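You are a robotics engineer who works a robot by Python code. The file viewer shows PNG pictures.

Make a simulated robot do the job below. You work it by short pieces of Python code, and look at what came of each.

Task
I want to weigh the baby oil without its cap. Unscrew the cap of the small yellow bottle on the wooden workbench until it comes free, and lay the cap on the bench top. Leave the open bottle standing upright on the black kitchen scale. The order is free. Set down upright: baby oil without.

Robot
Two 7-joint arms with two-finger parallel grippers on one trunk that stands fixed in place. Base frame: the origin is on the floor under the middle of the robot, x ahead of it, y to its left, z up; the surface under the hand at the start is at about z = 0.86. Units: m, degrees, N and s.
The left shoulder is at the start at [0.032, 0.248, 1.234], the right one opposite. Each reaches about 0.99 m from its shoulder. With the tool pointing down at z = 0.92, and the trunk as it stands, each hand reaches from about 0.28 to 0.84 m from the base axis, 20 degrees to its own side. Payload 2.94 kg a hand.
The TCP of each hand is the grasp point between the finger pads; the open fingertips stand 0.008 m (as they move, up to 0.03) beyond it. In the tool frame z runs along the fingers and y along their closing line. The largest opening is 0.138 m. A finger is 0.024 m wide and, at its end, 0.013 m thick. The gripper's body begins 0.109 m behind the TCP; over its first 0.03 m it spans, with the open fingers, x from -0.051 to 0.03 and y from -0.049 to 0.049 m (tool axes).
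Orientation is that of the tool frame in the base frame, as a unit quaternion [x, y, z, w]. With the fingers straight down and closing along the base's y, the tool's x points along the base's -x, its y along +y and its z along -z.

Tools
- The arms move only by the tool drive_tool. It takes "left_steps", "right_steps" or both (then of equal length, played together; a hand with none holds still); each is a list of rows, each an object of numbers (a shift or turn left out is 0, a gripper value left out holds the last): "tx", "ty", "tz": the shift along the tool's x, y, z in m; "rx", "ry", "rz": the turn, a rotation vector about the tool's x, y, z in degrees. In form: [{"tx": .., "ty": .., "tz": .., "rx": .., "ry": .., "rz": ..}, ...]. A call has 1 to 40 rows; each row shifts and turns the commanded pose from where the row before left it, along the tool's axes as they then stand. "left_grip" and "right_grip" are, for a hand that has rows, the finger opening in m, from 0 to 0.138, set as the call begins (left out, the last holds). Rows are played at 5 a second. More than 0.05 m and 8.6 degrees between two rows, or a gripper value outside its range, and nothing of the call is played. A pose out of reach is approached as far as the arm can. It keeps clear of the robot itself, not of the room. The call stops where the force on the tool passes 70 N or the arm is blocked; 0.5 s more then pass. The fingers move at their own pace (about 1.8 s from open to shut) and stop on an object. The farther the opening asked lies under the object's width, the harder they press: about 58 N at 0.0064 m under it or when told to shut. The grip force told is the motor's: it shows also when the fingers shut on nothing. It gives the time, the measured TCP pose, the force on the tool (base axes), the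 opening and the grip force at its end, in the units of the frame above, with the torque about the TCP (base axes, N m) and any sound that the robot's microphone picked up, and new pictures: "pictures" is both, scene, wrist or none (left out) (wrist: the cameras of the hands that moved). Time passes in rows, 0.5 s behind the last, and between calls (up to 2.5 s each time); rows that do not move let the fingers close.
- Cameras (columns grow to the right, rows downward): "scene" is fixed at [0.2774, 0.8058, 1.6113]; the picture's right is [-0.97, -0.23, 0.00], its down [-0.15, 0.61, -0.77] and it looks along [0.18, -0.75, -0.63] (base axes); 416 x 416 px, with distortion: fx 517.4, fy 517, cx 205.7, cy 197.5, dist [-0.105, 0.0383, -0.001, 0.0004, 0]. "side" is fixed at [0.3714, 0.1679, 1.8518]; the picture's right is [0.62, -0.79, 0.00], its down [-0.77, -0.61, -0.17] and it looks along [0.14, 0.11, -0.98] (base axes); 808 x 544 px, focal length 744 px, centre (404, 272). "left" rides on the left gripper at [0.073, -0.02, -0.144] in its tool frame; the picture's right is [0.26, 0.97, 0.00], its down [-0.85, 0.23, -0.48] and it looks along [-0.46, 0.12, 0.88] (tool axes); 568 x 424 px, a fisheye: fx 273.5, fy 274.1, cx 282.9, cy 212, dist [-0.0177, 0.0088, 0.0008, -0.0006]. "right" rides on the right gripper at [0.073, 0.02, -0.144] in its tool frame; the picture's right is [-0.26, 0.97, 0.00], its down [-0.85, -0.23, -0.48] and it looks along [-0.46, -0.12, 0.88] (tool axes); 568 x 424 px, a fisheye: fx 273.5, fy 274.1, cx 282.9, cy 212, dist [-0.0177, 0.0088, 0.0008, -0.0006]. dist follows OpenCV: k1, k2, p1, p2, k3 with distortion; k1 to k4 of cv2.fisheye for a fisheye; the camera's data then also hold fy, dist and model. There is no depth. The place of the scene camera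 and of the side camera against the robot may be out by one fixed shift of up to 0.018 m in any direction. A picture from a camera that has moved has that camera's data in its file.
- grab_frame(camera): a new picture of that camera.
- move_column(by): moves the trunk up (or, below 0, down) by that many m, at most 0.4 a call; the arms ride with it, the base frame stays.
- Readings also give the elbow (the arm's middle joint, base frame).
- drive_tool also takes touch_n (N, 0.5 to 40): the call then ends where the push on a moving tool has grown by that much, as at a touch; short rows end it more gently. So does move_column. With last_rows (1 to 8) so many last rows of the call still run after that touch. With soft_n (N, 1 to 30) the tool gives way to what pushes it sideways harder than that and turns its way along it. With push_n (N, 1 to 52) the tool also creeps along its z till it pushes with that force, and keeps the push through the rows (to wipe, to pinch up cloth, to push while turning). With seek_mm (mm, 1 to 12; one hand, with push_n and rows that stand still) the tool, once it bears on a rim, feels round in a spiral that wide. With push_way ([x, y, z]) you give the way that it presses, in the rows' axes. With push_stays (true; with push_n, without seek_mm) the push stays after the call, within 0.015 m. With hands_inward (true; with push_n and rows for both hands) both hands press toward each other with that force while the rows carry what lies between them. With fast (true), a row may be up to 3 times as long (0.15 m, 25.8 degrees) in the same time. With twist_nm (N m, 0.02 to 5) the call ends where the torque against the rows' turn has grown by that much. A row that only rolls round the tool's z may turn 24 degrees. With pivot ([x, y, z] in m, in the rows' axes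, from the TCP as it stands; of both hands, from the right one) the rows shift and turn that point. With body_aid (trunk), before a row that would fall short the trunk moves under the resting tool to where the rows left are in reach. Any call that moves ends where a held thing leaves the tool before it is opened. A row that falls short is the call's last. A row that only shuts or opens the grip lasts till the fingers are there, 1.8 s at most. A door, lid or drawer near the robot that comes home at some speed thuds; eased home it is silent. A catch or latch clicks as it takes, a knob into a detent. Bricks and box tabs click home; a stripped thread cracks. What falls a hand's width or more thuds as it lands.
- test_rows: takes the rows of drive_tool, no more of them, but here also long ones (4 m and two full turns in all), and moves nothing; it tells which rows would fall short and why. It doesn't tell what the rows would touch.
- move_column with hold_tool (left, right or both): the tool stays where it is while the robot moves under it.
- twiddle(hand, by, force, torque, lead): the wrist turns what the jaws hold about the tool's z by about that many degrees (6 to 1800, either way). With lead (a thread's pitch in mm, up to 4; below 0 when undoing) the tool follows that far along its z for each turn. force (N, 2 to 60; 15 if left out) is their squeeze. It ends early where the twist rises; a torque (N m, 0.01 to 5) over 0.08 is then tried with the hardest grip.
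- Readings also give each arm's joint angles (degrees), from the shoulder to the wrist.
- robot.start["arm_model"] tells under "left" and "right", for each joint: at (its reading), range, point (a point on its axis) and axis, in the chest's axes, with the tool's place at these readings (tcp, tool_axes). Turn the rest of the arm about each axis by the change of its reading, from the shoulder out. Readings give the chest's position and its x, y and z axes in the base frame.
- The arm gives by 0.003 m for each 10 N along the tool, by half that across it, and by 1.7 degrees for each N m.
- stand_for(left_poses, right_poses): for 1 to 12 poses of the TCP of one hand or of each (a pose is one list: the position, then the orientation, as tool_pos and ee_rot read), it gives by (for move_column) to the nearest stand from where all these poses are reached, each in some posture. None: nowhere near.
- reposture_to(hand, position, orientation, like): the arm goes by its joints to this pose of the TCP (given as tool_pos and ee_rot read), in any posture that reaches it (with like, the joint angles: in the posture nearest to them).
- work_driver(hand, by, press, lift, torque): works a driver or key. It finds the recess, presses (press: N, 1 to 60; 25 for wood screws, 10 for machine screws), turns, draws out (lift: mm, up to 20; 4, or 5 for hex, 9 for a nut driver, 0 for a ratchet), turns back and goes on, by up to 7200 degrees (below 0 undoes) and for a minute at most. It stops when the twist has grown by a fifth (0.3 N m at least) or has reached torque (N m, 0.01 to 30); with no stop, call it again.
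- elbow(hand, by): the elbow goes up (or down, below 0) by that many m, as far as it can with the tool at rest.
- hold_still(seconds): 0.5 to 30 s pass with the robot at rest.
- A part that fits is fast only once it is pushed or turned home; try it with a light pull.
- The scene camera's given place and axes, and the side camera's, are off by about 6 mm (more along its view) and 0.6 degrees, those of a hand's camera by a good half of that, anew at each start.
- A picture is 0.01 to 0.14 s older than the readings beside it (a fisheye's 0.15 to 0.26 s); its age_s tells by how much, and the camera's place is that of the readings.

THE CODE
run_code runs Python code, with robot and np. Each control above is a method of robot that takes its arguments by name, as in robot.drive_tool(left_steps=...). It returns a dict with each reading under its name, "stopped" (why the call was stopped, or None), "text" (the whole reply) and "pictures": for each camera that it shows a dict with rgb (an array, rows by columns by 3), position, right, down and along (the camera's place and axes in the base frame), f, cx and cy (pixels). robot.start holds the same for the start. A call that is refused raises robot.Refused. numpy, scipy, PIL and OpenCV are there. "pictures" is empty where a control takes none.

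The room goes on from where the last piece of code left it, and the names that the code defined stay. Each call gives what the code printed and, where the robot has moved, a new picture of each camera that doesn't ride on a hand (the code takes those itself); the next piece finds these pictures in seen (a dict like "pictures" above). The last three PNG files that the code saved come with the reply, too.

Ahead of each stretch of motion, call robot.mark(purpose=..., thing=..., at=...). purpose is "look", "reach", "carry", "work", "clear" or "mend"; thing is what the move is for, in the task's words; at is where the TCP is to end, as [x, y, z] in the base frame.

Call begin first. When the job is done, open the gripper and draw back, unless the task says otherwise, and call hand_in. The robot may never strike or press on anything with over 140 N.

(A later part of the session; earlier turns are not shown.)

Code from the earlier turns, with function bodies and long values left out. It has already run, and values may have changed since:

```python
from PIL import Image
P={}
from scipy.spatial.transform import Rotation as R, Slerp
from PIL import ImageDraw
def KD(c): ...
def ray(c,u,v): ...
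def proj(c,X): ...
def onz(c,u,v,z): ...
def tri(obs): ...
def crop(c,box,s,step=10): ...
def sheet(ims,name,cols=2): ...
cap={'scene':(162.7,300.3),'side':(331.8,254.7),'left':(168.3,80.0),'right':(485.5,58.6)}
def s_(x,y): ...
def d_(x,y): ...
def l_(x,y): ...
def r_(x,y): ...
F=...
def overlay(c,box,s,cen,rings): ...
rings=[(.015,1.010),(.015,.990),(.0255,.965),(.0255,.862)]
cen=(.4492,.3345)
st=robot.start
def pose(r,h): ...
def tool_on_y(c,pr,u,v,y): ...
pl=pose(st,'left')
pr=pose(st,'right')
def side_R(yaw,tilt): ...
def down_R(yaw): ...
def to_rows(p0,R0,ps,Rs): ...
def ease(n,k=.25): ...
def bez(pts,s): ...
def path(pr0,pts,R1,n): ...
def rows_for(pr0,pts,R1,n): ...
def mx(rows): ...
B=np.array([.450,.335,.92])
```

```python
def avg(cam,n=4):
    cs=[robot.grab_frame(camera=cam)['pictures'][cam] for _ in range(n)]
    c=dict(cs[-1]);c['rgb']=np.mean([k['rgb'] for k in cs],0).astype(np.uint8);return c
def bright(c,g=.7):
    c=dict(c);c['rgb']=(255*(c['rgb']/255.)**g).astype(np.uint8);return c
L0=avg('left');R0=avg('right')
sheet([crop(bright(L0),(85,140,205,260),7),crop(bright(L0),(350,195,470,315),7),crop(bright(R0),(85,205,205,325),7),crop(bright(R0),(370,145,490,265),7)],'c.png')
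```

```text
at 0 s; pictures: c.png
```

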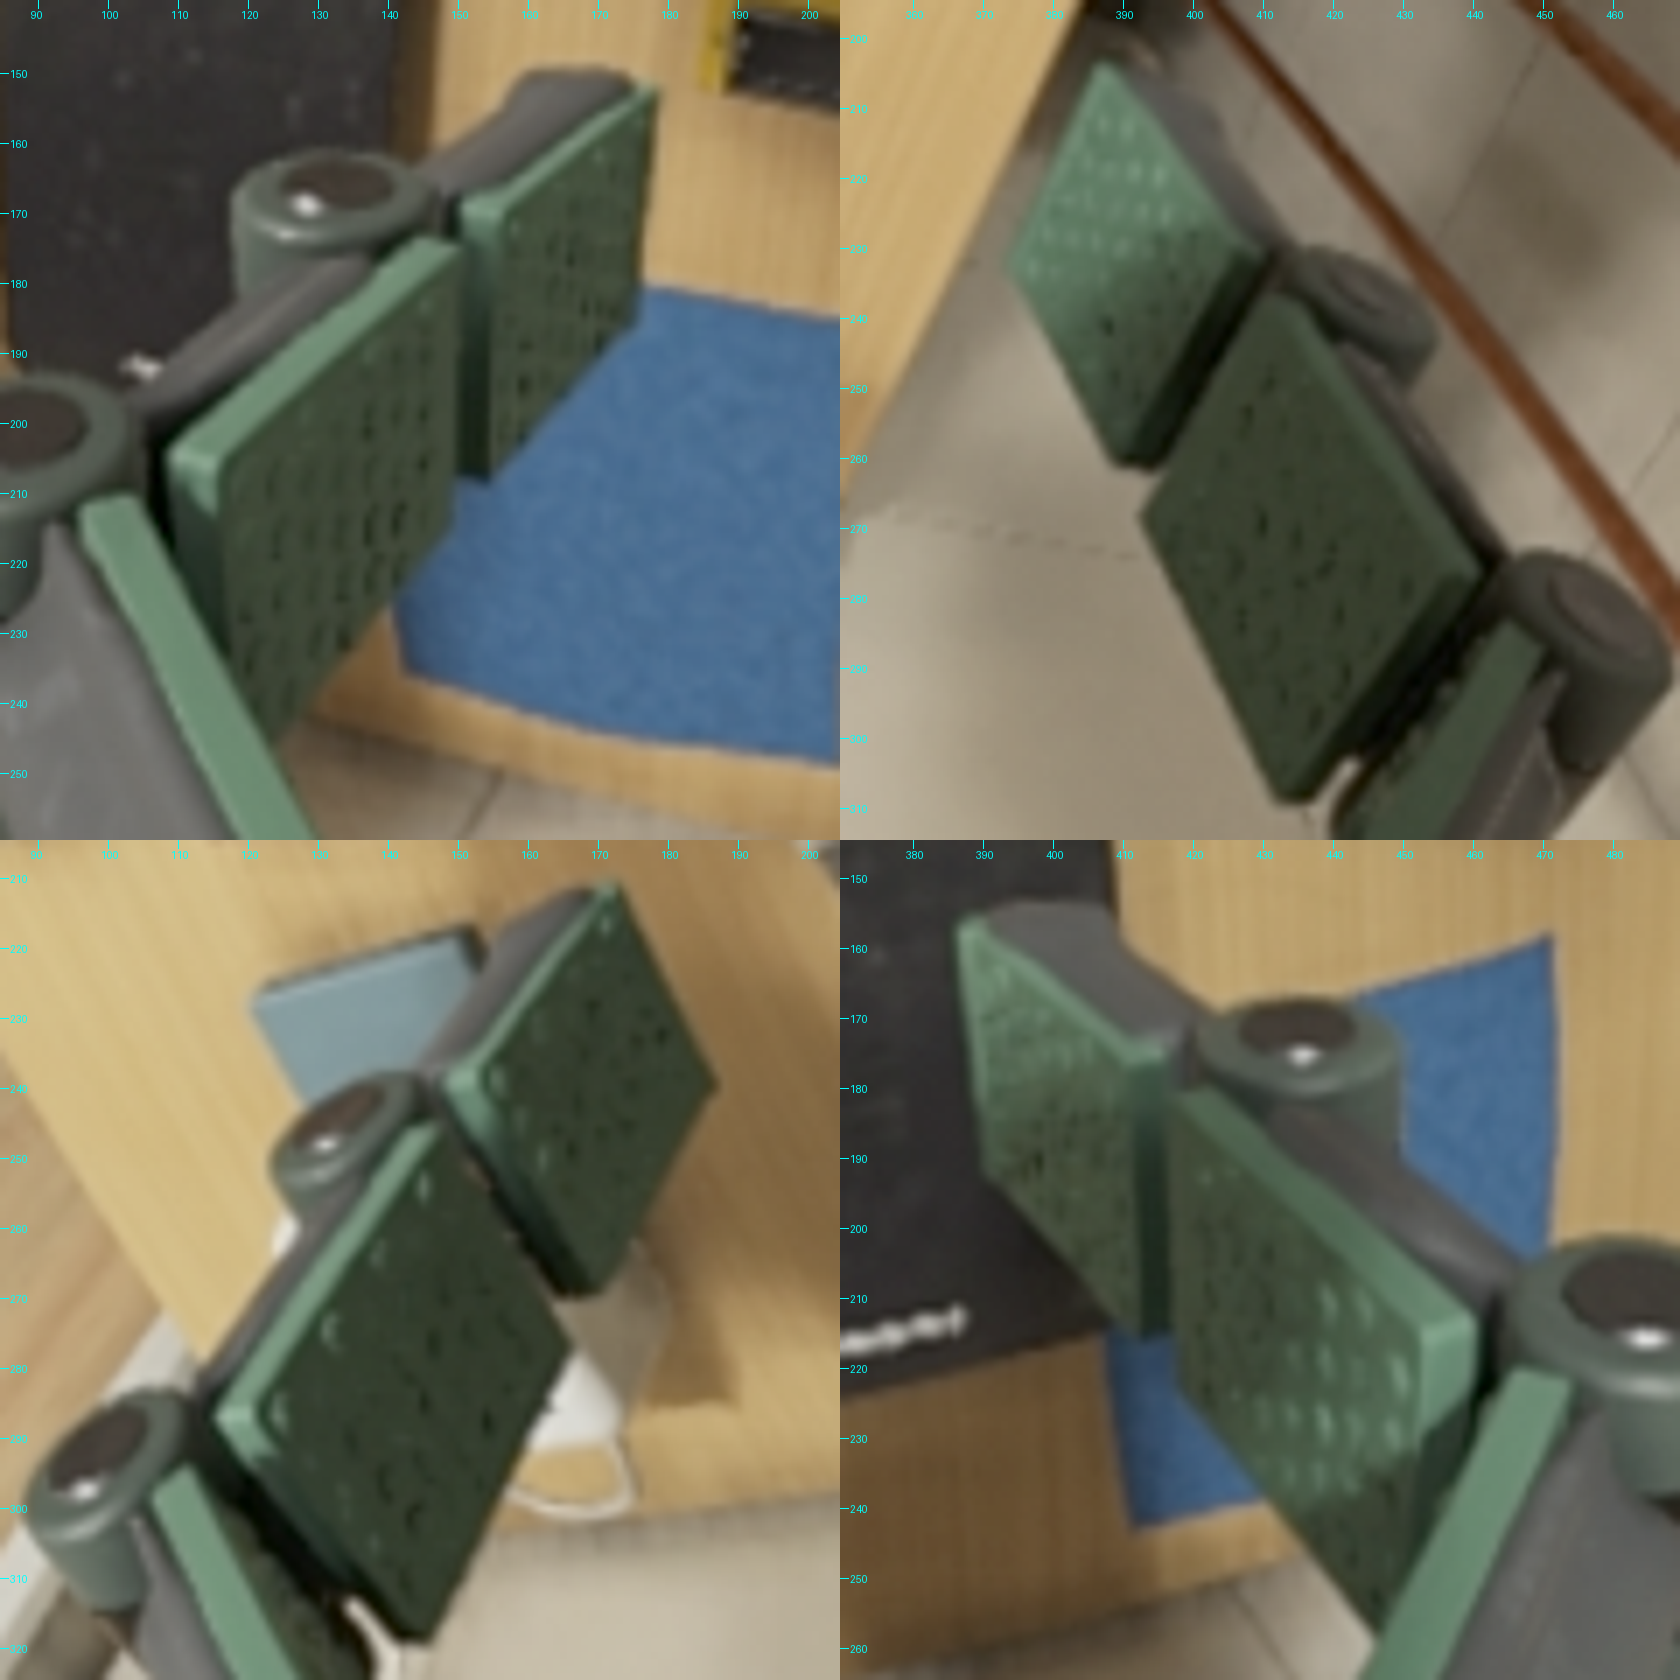

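```python
from scipy.optimize import least_squares
def a_(x,y): return (85+x/7-.5,140+y/7-.5)
def b_(x,y): return (350+(x-840)/7-.5,195+y/7-.5)
def c_(x,y): return (85+x/7-.5,205+(y-840)/7-.5)
def e_(x,y): return (370+(x-840)/7-.5,145+(y-840)/7-.5)
# cam, ysign, xsign, zindex, uv
pads=[('left',-1,1,0,a_(659,90)),('left',-1,-1,0,a_(638,322)),('left',-1,1,1,a_(497,212)),('left',-1,-1,1,a_(489,488)),('left',-1,1,2,a_(461,246)),('left',-1,-1,2,a_(453,527)),('left',-1,1,3,a_(219,462)),
('left',1,1,0,b_(1100,60)),('left',1,-1,0,b_(1006,268)),('left',1,1,1,b_(1245,252)),('left',1,-1,1,b_(1116,468)),('left',1,1,2,b_(1274,291)),('left',1,-1,2,b_(1137,512)),('left',1,1,3,b_(1462,575)),('left',1,-1,3,b_(1279,806)),
('right',-1,1,0,c_(617,882)),('right',-1,-1,0,c_(720,1084)),('right',-1,1,1,c_(474,1080)),('right',-1,-1,1,c_(598,1299)),('right',-1,1,2,c_(441,1124)),('right',-1,-1,2,c_(573,1344)),('right',-1,1,3,c_(251,1417)),('right',-1,-1,3,c_(427,1648)),
('right',1,1,0,e_(957,924)),('right',1,-1,0,e_(982,1170)),('right',1,1,1,e_(1134,1050)),('right',1,-1,1,e_(1140,1343)),('right',1,1,2,e_(1174,1094)),('right',1,-1,2,e_(1176,1387)),('right',1,1,3,e_(1424,1328))]
cams=['left','right','scene','side']
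def corr(c,e):
    c=dict(c);M=np.stack([c['right'],c['down'],c['along']],1)
    c['position']=np.array(c['position'])+M@e[:3]
    M=M@R.from_rotvec(e[3:6],degrees=True).as_matrix()
    c['right'],c['down'],c['along']=M.T;return c
names=list(F)
X0=np.array([tri([(P[k],*F[n][k]) for k in cams])[0] for n in names])
TP={'left':pl,'right':pr}
def nominal(c,h,ps):
    c=dict(c);c['position']=ps[0]+ps[1].apply([.073,-.02 if h=='left' else .02,-.144]);return c
for h in TP: print(h,TP[h][1].inv().apply(P[h]['position']-TP[h][0]))
def res(v):
    E=v[:24].reshape(4,6);zs=v[24:28];hw=v[28];hy=v[29];X=v[30:].reshape(-1,3)
    C={k:corr(P[k],E[i]) for i,k in enumerate(cams)};r=[]
    for k,ys,xs,zi,uv in pads:
        r+=list((proj(C[k],TP[k][0]+TP[k][1].apply([xs*hw,ys*hy,zs[zi]]))[0]-uv)/.8)
    for n,x in zip(names,X):
        for k in cams: r+=list((proj(C[k],x)[0]-F[n][k])/.4)
    r+=list(E[:2,:3].ravel()/.003)+list(E[:2,3:].ravel()/.3)+list(E[2:,:3].ravel()/.008)+list(E[2:,3:].ravel()/.5)
    r+=[(zs[0]-.008)/.0007,(hw-.0118)/.001,(hy-.0689)/.0007]
    return np.array(r)
so=least_squares(res,np.r_[np.zeros(24),.008,-.028,-.033,-.066,.012,.0689,X0.ravel()],x_scale='jac')
v=so.x;E=dict(zip(cams,v[:24].reshape(4,6)));print(so.cost,v[:24].reshape(4,6),v[24:30]);print(dict(zip(names,v[30:].reshape(-1,3))))
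print(np.sqrt(np.diag(np.linalg.inv(so.jac.T@so.jac)))[30:36])
```

```text
left [ 0.0728 -0.0193 -0.1454]
right [ 0.0734  0.0205 -0.1443]
38.462807170317824 [[-0.0008  0.0055  0.0001  0.1375  0.1525  0.2119]
 [ 0.0021  0.0037  0.0047  0.589  -0.1338 -0.0114]
 [ 0.0001  0.0004  0.0109 -0.0332  0.4505  0.6259]
 [ 0.0053 -0.0037  0.0085 -0.498  -0.2741  0.0431]] [ 0.0079 -0.0262 -0.0326 -0.0662  0.0116  0.0697]
{'cap': array([0.4519, 0.3347, 1.0087]), 'disp_far_left': array([0.5847, 0.1804, 0.8736]), 'disp_near_left': array([0.5596, 0.1803, 0.8744]), 'disp_near_right': array([0.5599, 0.1188, 0.8749]), 'disp_far_right': array([0.5851, 0.119 , 0.8739]), 'red': array([0.5481, 0.3525, 0.8768]), 'blue': array([0.6755, 0.4037, 0.8557])}
[0.0011 0.0009 0.0022 0.0016 0.0011 0.0032]
at 0 s; pictures: none, as the robot has not moved
```

```python
B=np.array([.4519,.3347,.925])
Rg=side_R(60,18);zt=Rg.apply([0,0,1]);G=B-.008*zt
pts=[np.array([.44,.08,1.08]),G-.17*zt,G]
ps,Rs=path(pr,pts,Rg,32)
s=ease(32);Rs=Slerp([0,1],R.concatenate([pr[1],Rg]))(np.r_[np.clip(ease(27),0,1),np.ones(5)]);Rs=[Rs[i] for i in range(32)]
rr=to_rows(*pr,ps,Rs)
for p,Rr in list(zip(ps,Rs))[18::2]: print(p,Rr.inv().apply(B-p))
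t=robot.test_rows(right_steps=rr)['text'];print(mx(rr),t)
if 'every row' in t:
    robot.mark(purpose='reach',thing='small yellow bottle of baby oil',at=G.tolist())
    r=robot.drive_tool(right_steps=rr,right_grip=.09,pictures='wrist');print(r['text'])
    R1=avg('right');L1=avg('left')
    Image.fromarray(R1['rgb']).resize((1136,848),Image.LANCZOS).save('r.png')
    Image.fromarray(L1['rgb']).resize((1136,848),Image.LANCZOS).save('l.png')
```

```text
[0.4137 0.1842 1.006 ] [0.0065 0.0042 0.175 ]
[0.4127 0.2138 0.9853] [-0.0016 -0.0052  0.1406]
[0.4162 0.2448 0.9664] [-0.0042 -0.0069  0.1049]
[0.4243 0.2761 0.9499] [-0.0028 -0.0042  0.0692]
[0.4342 0.3012 0.9383] [-0.001  -0.0015  0.0401]
[0.4427 0.3183 0.9312] [-0.0001 -0.0002  0.0198]
[0.4475 0.327  0.9279] [-0.     -0.      0.0093]
(np.float64(0.020487274413332434), np.float64(6.524363042313622)) every row is in reach
time: 7.0
left_tool_pos: [0.4854, 0.5145, 1.2488]
left_ee_rot: [0.0, 1.0, 0.0, 0.0]
left_force: [0.0, -0.3, 0.1]
left_wrist_torque: [0.02, 0.0, -0.01]
left_gripper_width: 0.1377
left_grasp_force: 0.2
left_joint angles: [-20.6, 131.3, 33.7, 90.8, 128.9, -92.6, 16.3]
left_elbow: [0.1279, 0.5241, 1.4714]
right_tool_pos: [0.4481, 0.3295, 0.928]
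right_ee_rot: [0.7, 0.403, 0.51, -0.295]
right_force: [-0.6, 0.6, 0.9]
right_wrist_torque: [0.01, 0.04, -0.03]
right_gripper_width: 0.0897
right_grasp_force: 0.2
right_joint angles: [30.1, -0.4, -48.7, 98.1, -163.9, 41.0, 5.5]
right_elbow: [0.2286, -0.2045, 0.9034]
right joints allow a turn about the tool's z of: [30.0, -180.0]
trunk travel left (down, up): [-0.404, 0.33]
chest position: [0.019, 0.0007, 1.2343]
chest axes: [[0.9985, 0.0, -0.0543], [0.0, 1.0, -0.0004], [0.0543, 0.0004, 0.9985]]
at 7 s; pictures: scene, side, r.png, l.png
```

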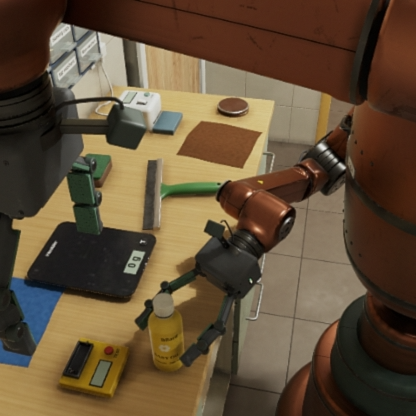

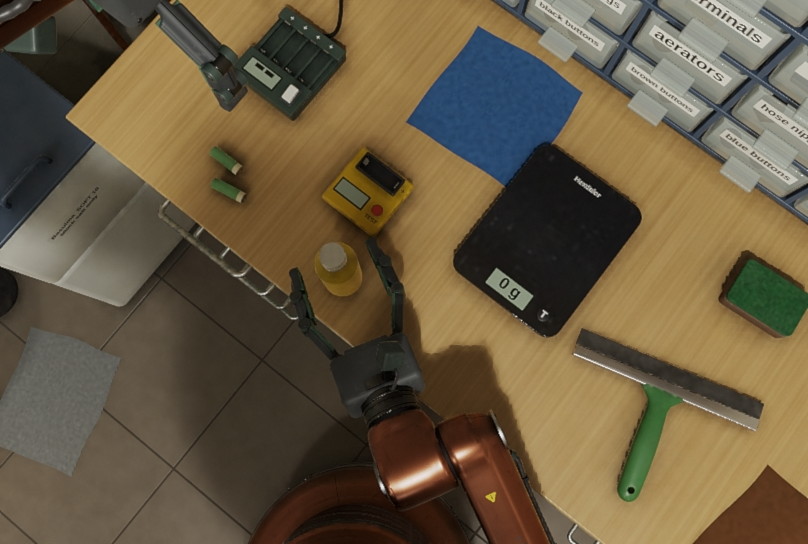

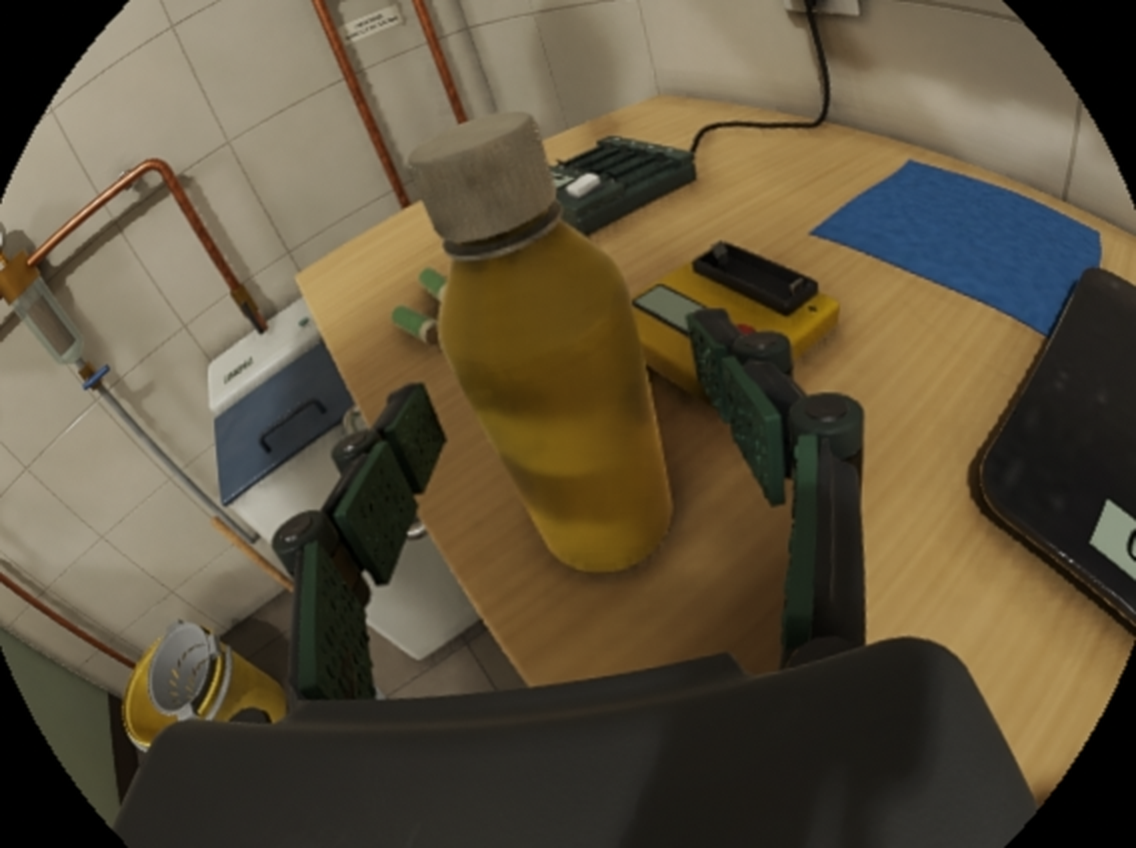

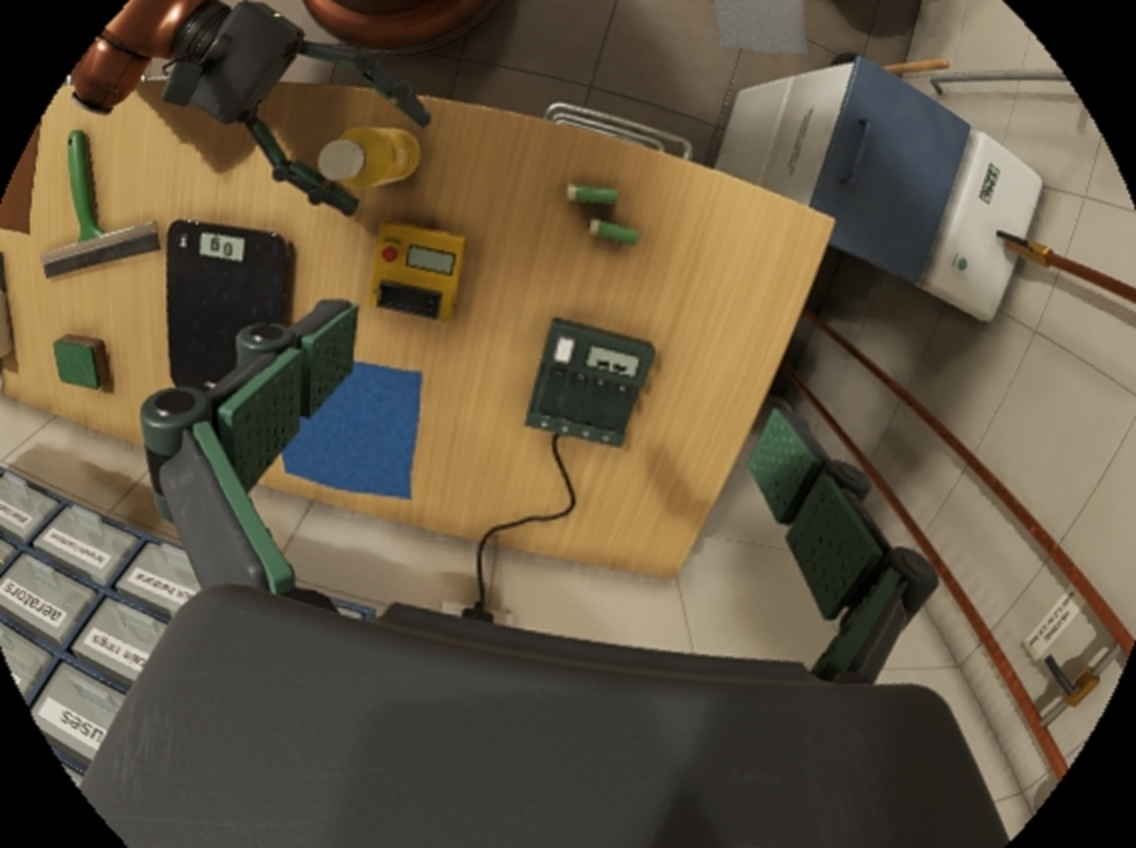

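```python
cR=corr(R1,E['right'])
rings=[(.0145,1.0087),(.0145,.990),(.0255,.962),(.0255,.925),(.0255,.861)]
overlay(cR,(170,40,420,300),5,B,rings).save('c.png')
AM=robot.start['arm_model']
def fk(h,q,rd):
    m=AM[h];T=np.eye(4);pts=[]
    for i in range(7):
        p=np.array(m['point'][i]);a=np.array(m['axis'][i]);a=a/np.linalg.norm(a)
        pts.append(T[:3,:3]@p+T[:3,3])
        Rm=R.from_rotvec(a*np.radians(q[i]-m['at'][i])).as_matrix()
        J=np.eye(4);J[:3,:3]=Rm;J[:3,3]=p-Rm@p;T=T@J
    C=np.array(rd['chest axes']).T;c=np.array(rd['chest position'])
    return C@(T[:3,:3]@m['tcp']+T[:3,3])+c,R.from_matrix(C@T[:3,:3]@np.array(m['tool_axes']).T),np.array(pts)@C.T+c
p,Rr,pts=fk('right',r['right_joint angles'],r);print(p,Rr.as_quat(),pts)
def ik(h,q0,p,Rr,rd,w=.0002):
    lo,hi=np.array(AM[h]['range']).T
    def f(q):
        a,b,_=fk(h,q,rd);return np.r_[(a-p)*5,(b*Rr.inv()).as_rotvec(),w*(q-q0)]
    s=least_squares(f,np.clip(q0,lo+.01,hi-.01),bounds=(lo,hi));return s.x,np.linalg.norm(s.fun[:6])
for yaw in [20,35,50,60]:
    R2=side_R(yaw,18);S=np.array([.66,.15,.943])-.008*R2.apply([0,0,1])
    ps,Rs=path((G,Rg),[G+[0,0,.07],S+[0,0,.06],S],R2,14)
    q=np.array(r['right_joint angles'])
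    for p,Rr in zip(ps,Rs): q,e=ik('right',q,p,Rr,r)
    print(yaw,q.round(0),round(e,4),fk('right',q,r)[2][3:6].round(3).tolist(),robot.test_rows(right_steps=to_rows(G,Rg,ps,Rs))['text'])
```

```text
[0.4471 0.329  0.9302] [ 0.7004  0.4028  0.5103 -0.2947] [[ 0.0386 -0.1746  1.2334]
 [ 0.0496 -0.2477  1.2356]
 [ 0.0979 -0.2426  1.1344]
 [ 0.2255 -0.2042  0.9065]
 [ 0.2862 -0.1078  0.9226]
 [ 0.3244  0.1172  1.0088]
 [ 0.3506  0.1625  0.992 ]]
20 [  12.  -23.   -7.   93. -164.   32.  -35.] 0.1865 [[0.115, -0.095, 0.898], [0.226, -0.065, 0.896], [0.434, 0.02, 0.991]] right hand would fall short: row 3, 4, 5, 6, 7, 8, 9, 10, 11, 12, 13 (row 3: the arm would meet the robot's body; short by 0.015 m and 3.0 degrees; another posture of the arm reaches the last pose; with body_aid the robot looks for a place from which the rows are in reach)
35 [  18.  -19.   -6.   95. -164.   45.  -34.] 0.0 [[0.148, -0.114, 0.899], [0.259, -0.084, 0.909], [0.454, 0.005, 1.025]] right hand would fall short: row 3, 4, 5 (row 3: the arm would meet the robot's body; short by 0.008 m and 1.0 degrees; another posture of the arm reaches the last pose; with body_aid the robot looks for a place from which the rows are in reach)
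50 [  40.   19.  -37.   88. -136.   31.   -6.] 0.0 [[0.298, -0.323, 0.963], [0.39, -0.253, 0.964], [0.498, -0.043, 1.025]] every row is in reach
60 [  44.   23.  -43.   79. -104.   26.  -34.] 0.0 [[0.318, -0.338, 0.988], [0.412, -0.273, 0.973], [0.534, -0.068, 1.025]] every row is in reach
at 7 s; pictures: scene, side, c.png
```

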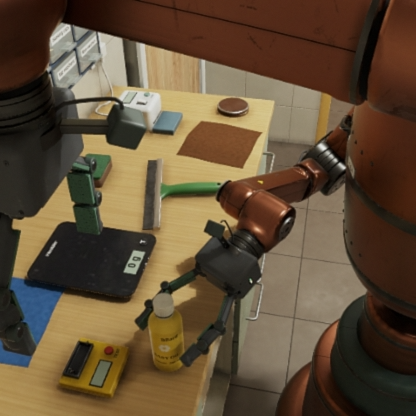

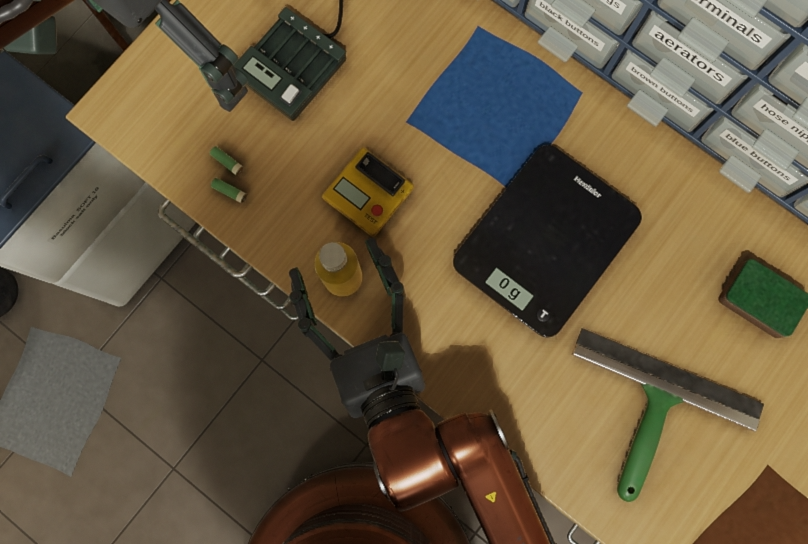

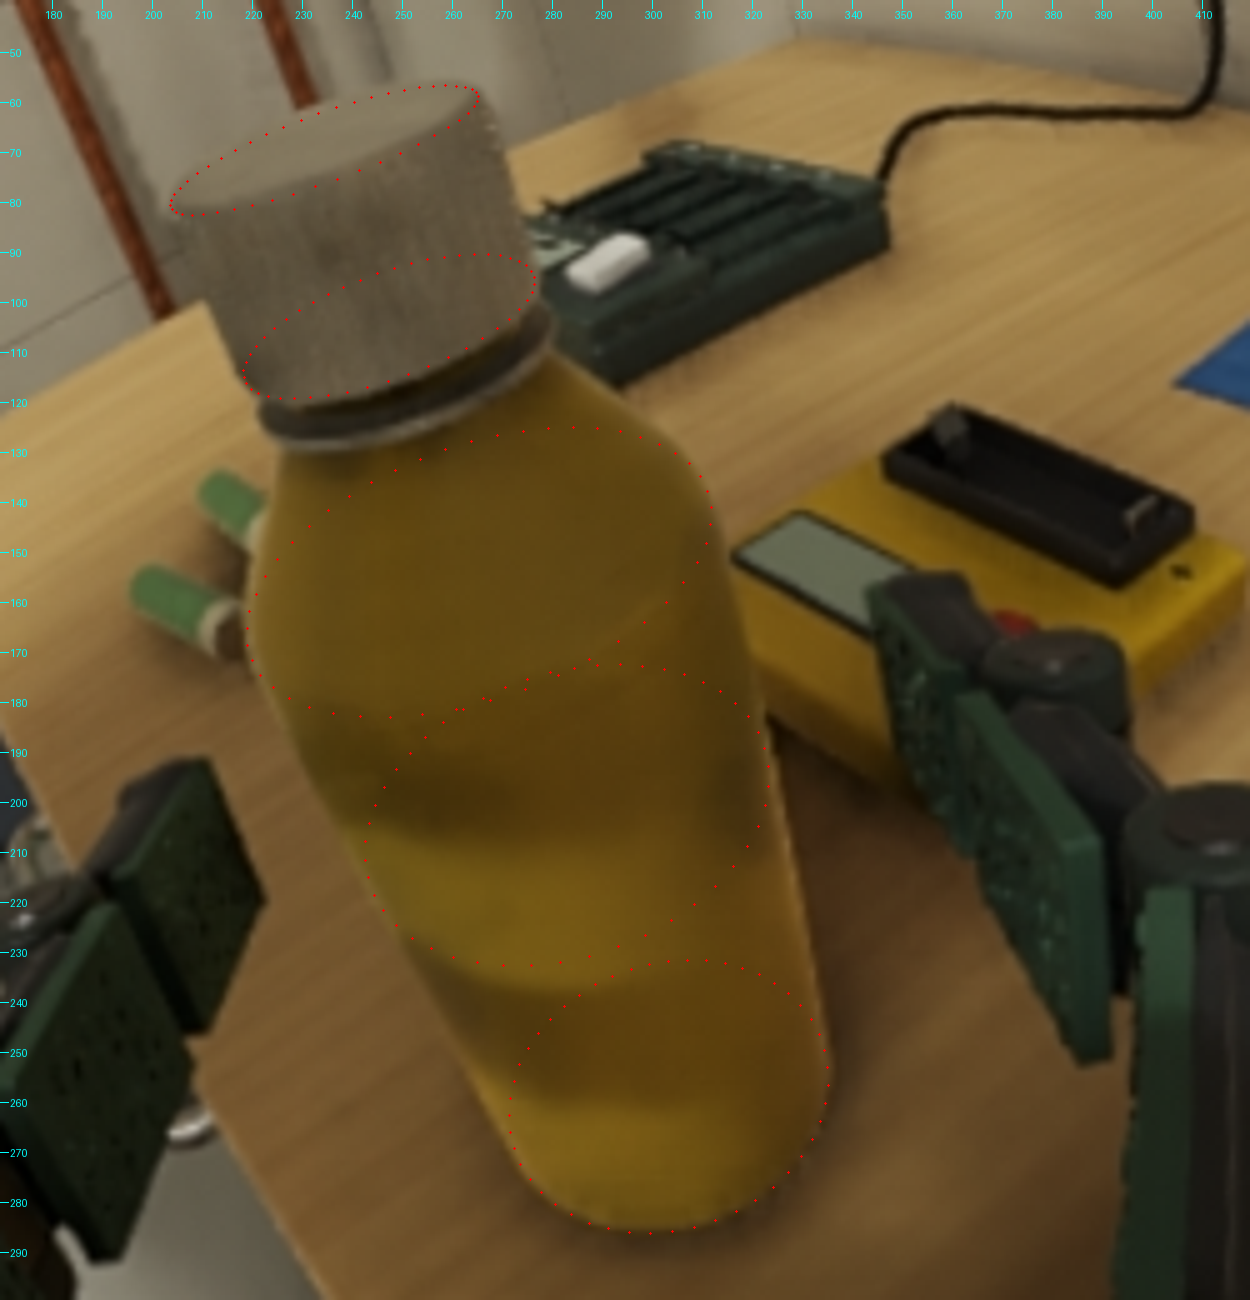

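```python
def show(r,hs=('left','right')):
    print('t',r['time'],'stopped',r['stopped'])
    for l in r['text'].split('\n'):
        if l.startswith(('time','chest','trunk')): continue
        if l.startswith('left') and 'left' not in hs: continue
        if l.startswith('right') and 'right' not in hs: continue
        print(' ',l)
r=robot.drive_tool(right_steps=[{}],right_grip=.0465);show(r,('right',))
C=np.array([.4519,.3347,1.0087])
RL=down_R(-30);Lp=np.array([C[0],C[1],1.055])
ll=rows_for(pose(r,'left'),[[C[0],C[1]+.01,1.19],Lp],RL,16)
t=robot.test_rows(left_steps=ll)['text'];print(mx(ll),t)
if 'every row' in t and not r['stopped']:
    robot.mark(purpose='reach',thing='cap of the small yellow bottle',at=[C[0],C[1],1.022])
    r=robot.drive_tool(left_steps=ll,left_grip=.045);show(r)
    R2=avg('right');L2=avg('left')
    overlay(corr(R2,E['right']),(130,0,420,300),4,B,rings).save('r.png')
    overlay(corr(L2,E['left']),(150,70,420,330),4,B,rings).save('l.png')
```

```text
t 8.8 stopped None
  right_tool_pos: [0.4483, 0.3296, 0.9276]
  right_ee_rot: [0.701, 0.404, 0.509, -0.294]
  right_force: [-0.1, 0.0, -0.5]
  right_mean force: [-0.08, 0.08, -0.1]
  right_wrist_torque: [0.0, 0.03, 0.01]
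  right_gripper_width: 0.0502
  right_grasp_force: 32.8
  right_joint angles: [30.1, -0.4, -48.7, 98.1, -163.9, 41.2, 5.5]
  right_elbow: [0.2296, -0.2037, 0.9044]
  right joints allow a turn about the tool's z of: [30.0, -180.0]
(np.float64(0.026322929756771887), np.float64(2.500000000000002)) every row is in reach
t 12.3 stopped None
  left_tool_pos: [0.4495, 0.3352, 1.0569]
  left_ee_rot: [0.258, 0.966, 0.002, -0.001]
  left_force: [0.2, 0.5, 0.1]
  left_wrist_torque: [0.01, 0.02, 0.02]
  left_gripper_width: 0.0445
  left_grasp_force: 0.0
  left_joint angles: [-36.3, 135.9, 40.7, 126.2, 117.9, -62.3, 19.6]
  left_elbow: [0.1772, 0.5068, 1.4627]
  right_tool_pos: [0.4483, 0.3291, 0.9283]
  right_ee_rot: [0.701, 0.404, 0.509, -0.294]
  right_force: [0.3, -0.5, -0.1]
  right_wrist_torque: [0.0, 0.01, -0.03]
  right_gripper_width: 0.0502
  right_grasp_force: 32.8
  right_joint angles: [30.1, -0.4, -48.7, 98.2, -163.9, 41.3, 5.5]
  right_elbow: [0.226, -0.2042, 0.9052]
  left joints allow a turn about the tool's z of: [190.0, -160.0]
at 12 s; pictures: scene, side, r.png, l.png
```

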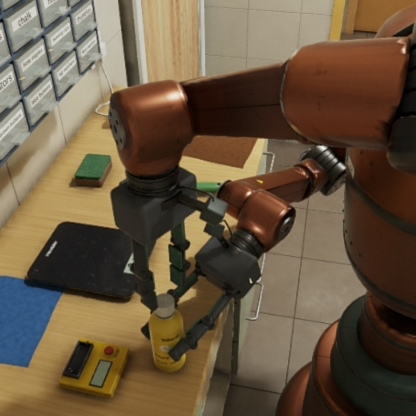

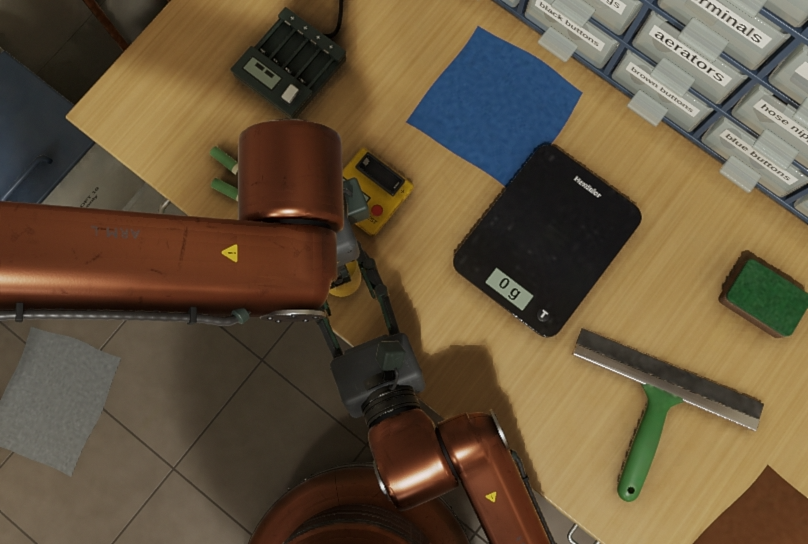

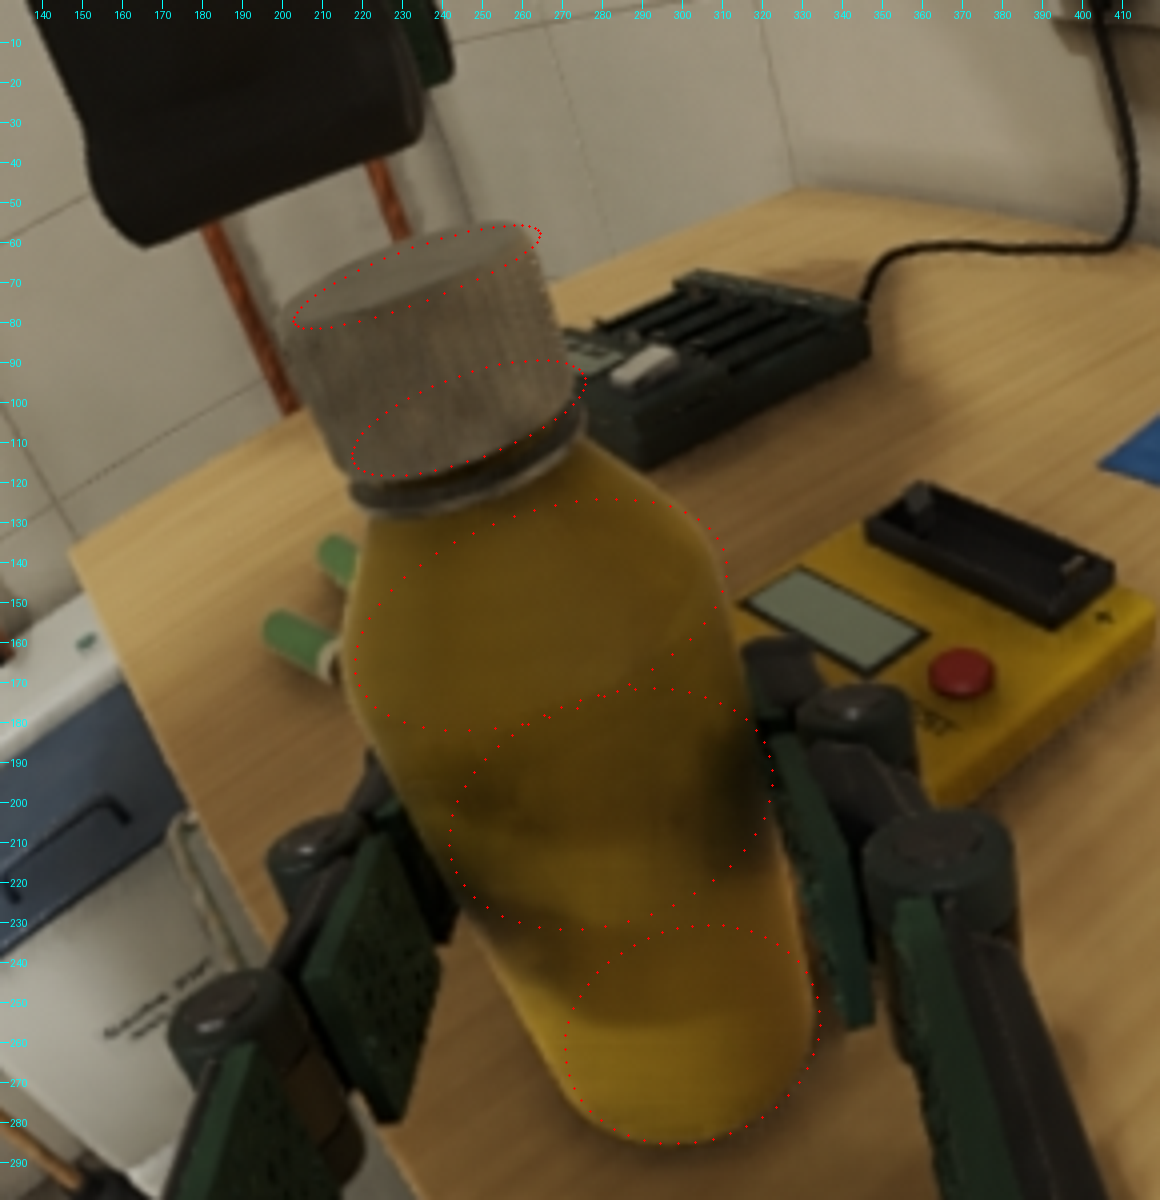

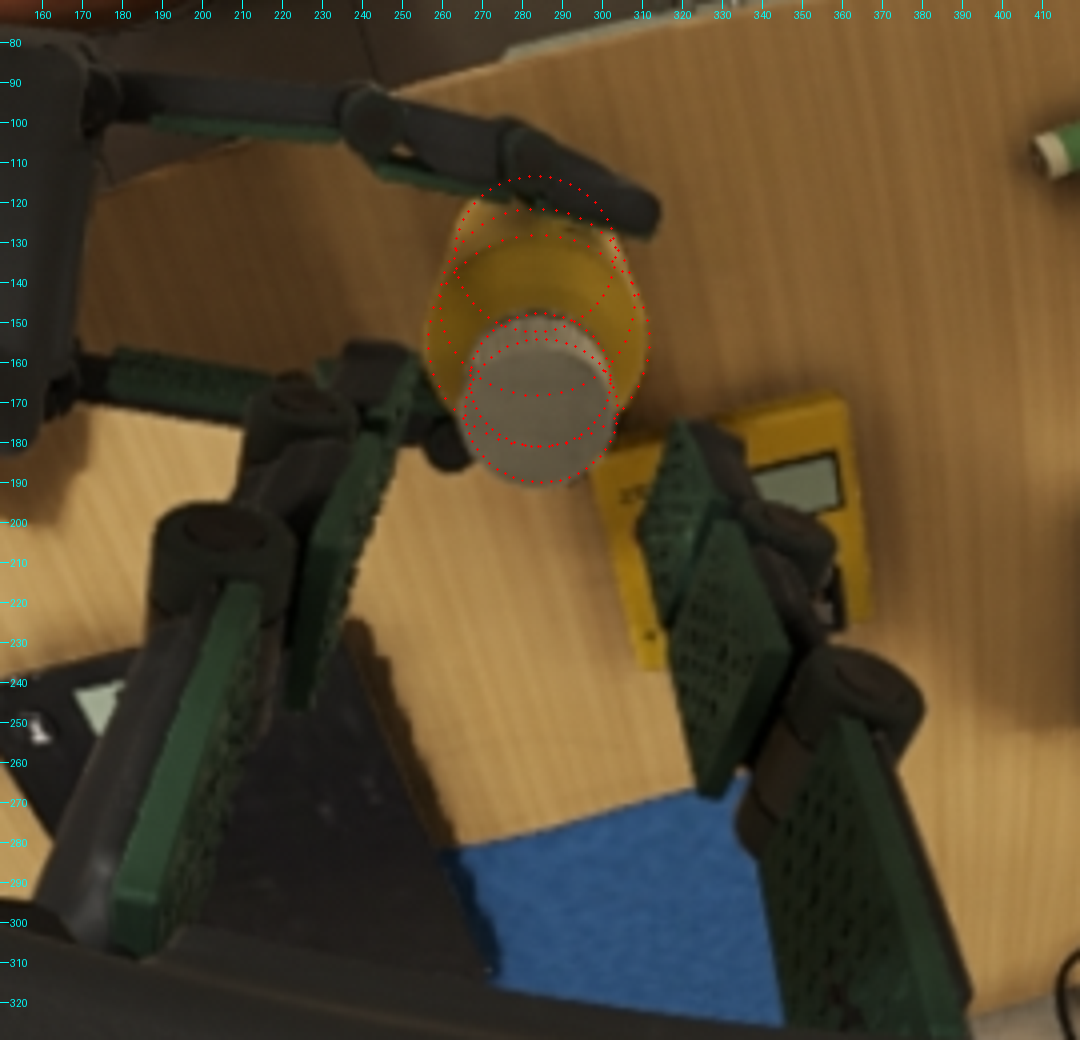

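```python
g=robot.grab_frame(camera='left');print(g['text'])
cL=corr(L2,E['left']);cR=corr(R2,E['right'])
print(L2['position'],pose(r,'left')[0]+pose(r,'left')[1].apply([.073,-.02,-.1445]))
def L_(x,y): return (150+x/4-.5,70+y/4-.5)
def R_(x,y): return (130+x/4-.5,y/4-.5)
print('cap top',tri([(cL,*L_(540,414)),(cR,*R_(410,272))]))
plc=pose(g,'left') if 'left_tool_pos' in g else pose(r,'left')
print('tip+',tool_on_y(cL,plc,*L_(677,421),.023),tool_on_y(cL,plc,*L_(636,528),.023))
for uv in [L_(677,421),L_(420,356)]:
    o,d=ray(cL,*uv);o=plc[1].inv().apply(o-plc[0]);d=plc[1].inv().apply(d);print(o+d*(.0116-o[0])/d[0])
for xy in [(145,248),(420,143)]:
    print('tip in right cam',tool_on_y(cR,plc,*R_(*xy),-.024))
```

```text
taken
[0.378  0.3521 1.2021] [0.3764 0.3536 1.2015]
cap top (array([0.4516, 0.3344, 1.0092]), [array([-0.0003,  0.0001, -0.0001]), array([ 0.0003, -0.0001,  0.0001])])
tip+ [0.0069 0.023  0.0352] [-0.0169  0.023   0.0386]
[0.0116 0.0196 0.0208]
[ 0.0116 -0.0237  0.0205]
tip in right cam [ 0.0158 -0.024   0.0309]
tip in right cam [-0.0105 -0.024   0.0311]
at 12 s; pictures: none, as the robot has not moved
```

```python
MT={'left':np.array([[.2608,.9654,0],[-.8493,.2295,-.4753],[-.459,.1238,.8798]]).T,'right':np.array([[-.2608,.9654,0],[-.8493,-.2295,-.4753],[-.459,-.1238,.8798]]).T}
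def campose(c,h):
    M=np.stack([c['right'],c['down'],c['along']],1);Rt=R.from_matrix(M@MT[h].T)
    return np.array(c['position'])-Rt.apply([.073,-.0197 if h=='left' else .0197,-.1444]),Rt
for c,h in [(L2,'left'),(R2,'right'),(L1,'left'),(R1,'right')]:
    a,b=campose(c,h);print(h,a,b.as_quat())
d=np.array([.0006,.0003,-.0335])
ll=rows_for((Lp,RL),[Lp+d],RL,6)
r=robot.drive_tool(left_steps=ll,left_grip=.038);show(r)
R3=avg('right');L3=avg('left');print(campose(L3,'left')[0])
sheet([crop(bright(R3),(130,0,350,200),4),crop(bright(L3),(180,110,400,310),4)],'c.png')
```

```text
left [0.451  0.3333 1.0576] [ 0.2574  0.9663  0.0015 -0.0008]
right [0.4473 0.3277 0.9284] [ 0.7013  0.4038  0.5089 -0.2937]
left [0.4857 0.5148 1.2499] [ 0.      1.     -0.0002 -0.0001]
right [0.4472 0.3281 0.9288] [ 0.7009  0.403   0.5095 -0.2945]
t 13.9 stopped None
  left_tool_pos: [0.4521, 0.3343, 1.0208]
  left_ee_rot: [0.258, 0.966, 0.002, -0.002]
  left_force: [0.1, -0.9, -0.4]
  left_wrist_torque: [0.01, 0.06, 0.03]
  left_gripper_width: 0.0374
  left_grasp_force: 0.1
  left_joint angles: [-40.5, 137.9, 39.0, 126.7, 114.4, -56.8, 20.9]
  left_elbow: [0.1893, 0.5037, 1.4601]
  right_tool_pos: [0.4483, 0.3291, 0.9281]
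  right_ee_rot: [0.701, 0.404, 0.509, -0.294]
  right_force: [0.1, 0.4, 0.2]
  right_wrist_torque: [-0.02, 0.05, -0.01]
  right_gripper_width: 0.0502
  right_grasp_force: 32.5
  right_joint angles: [30.1, -0.4, -48.7, 98.2, -163.9, 41.3, 5.5]
  right_elbow: [0.226, -0.2042, 0.9052]
  left joints allow a turn about the tool's z of: [190.0, -150.0]
[0.4512 0.3338 1.0226]
at 14 s; pictures: scene, side, c.png
```

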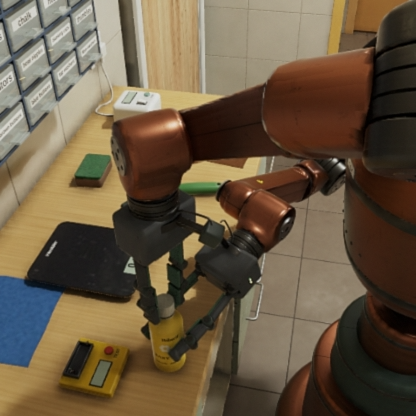

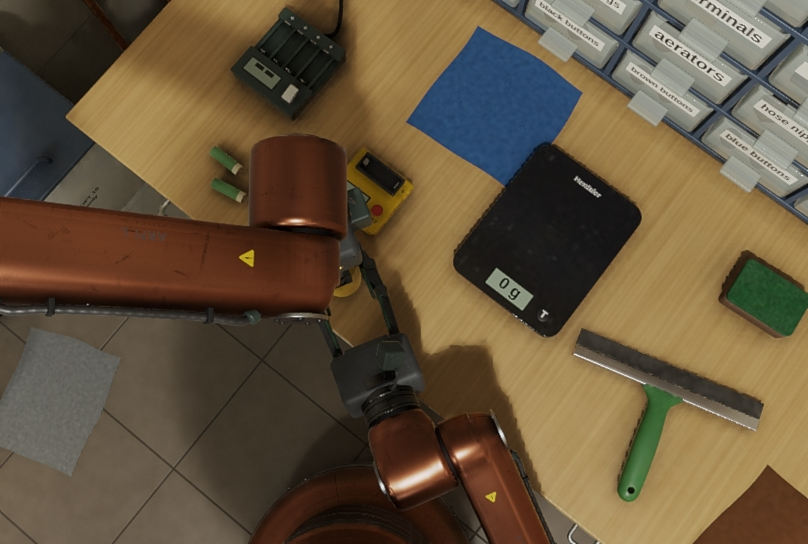

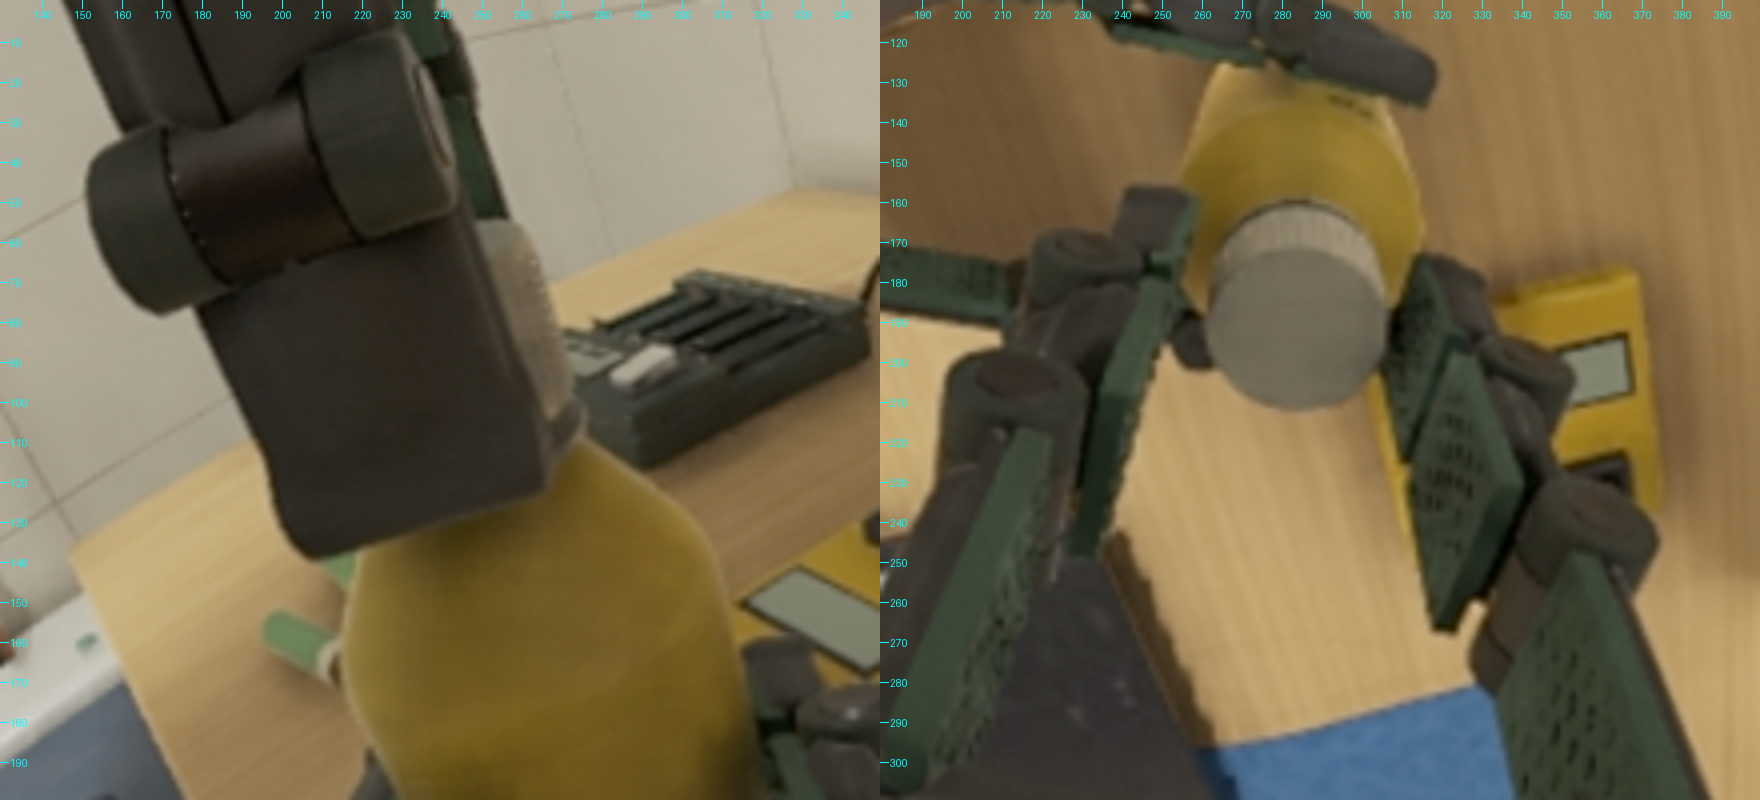

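```python
cR=corr(R3,E['right']);cL=corr(L3,E['left']);plc=campose(L3,'left')
for xy in [(300,562),(550,488)]:
    for y in (-.030,-.032):
        t=tool_on_y(cR,plc,*R_(*xy),y);print(t,plc[0]+plc[1].apply(t))
u,v=180+(1296-880)/4-.5,110+331/4-.5
c=onz(cL,u,v,1.009);print(c,plc[1].inv().apply(c-plc[0]))
```

```text
[ 0.0151 -0.03    0.0303] [0.4231 0.3155 0.9922]
[ 0.0144 -0.032   0.0293] [0.4228 0.3134 0.9932]
[-0.0099 -0.03    0.0306] [0.4448 0.303  0.9919]
[-0.0101 -0.032   0.0296] [0.444  0.3012 0.9929]
[0.4523 0.3337 1.009 ] [-0.0011  0.0004  0.0136]
at 14 s; pictures: none, as the robot has not moved
```

```python
S3=avg('scene')
robot.mark(purpose='work',thing='cap of the small yellow bottle',at=[.452,.334,1.027])
r=robot.twiddle(hand='left',by=-270,force=35,torque=1.5,lead=-3);show(r)
R4=avg('right');L4=avg('left');S4=avg('scene');print(campose(L4,'left')[0])
sheet([crop(bright(R4),(130,0,350,200),4),crop(bright(L4),(180,110,400,310),4),crop(bright(S3),(115,280,225,380),8),crop(bright(S4),(115,280,225,380),8)],'c.png')
```

```text
t 30.2 stopped None
  left_tool_pos: [0.453, 0.3355, 1.0252]
  left_ee_rot: [-0.499, 0.866, 0.001, 0.001]
  left_force: [0.5, -0.4, 0.2]
  left_mean force: [-0.72, -0.03, -1.4]
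  left_wrist_torque: [0.03, 0.0, -0.06]
  left_gripper_width: 0.044
  left_grasp_force: 0.1
  left_joint angles: [-32.8, 144.3, 29.1, 126.5, 121.0, -50.2, 106.4]
  left_elbow: [0.1934, 0.4643, 1.489]
  right_tool_pos: [0.4472, 0.329, 0.9297]
  right_ee_rot: [0.7, 0.404, 0.51, -0.295]
  right_force: [-0.5, -0.4, -0.7]
  right_mean force: [0.82, -0.24, -0.26]
  right_wrist_torque: [0.0, 0.04, 0.02]
  right_gripper_width: 0.0502
  right_grasp_force: 31.7
  right_joint angles: [30.0, -0.3, -48.8, 98.2, -163.9, 40.9, 5.4]
  right_elbow: [0.2251, -0.2079, 0.9057]
  fingers rolled: -270.0
  strokes: 3
[0.4531 0.3361 1.0266]
at 30 s; pictures: scene, side, c.png
```

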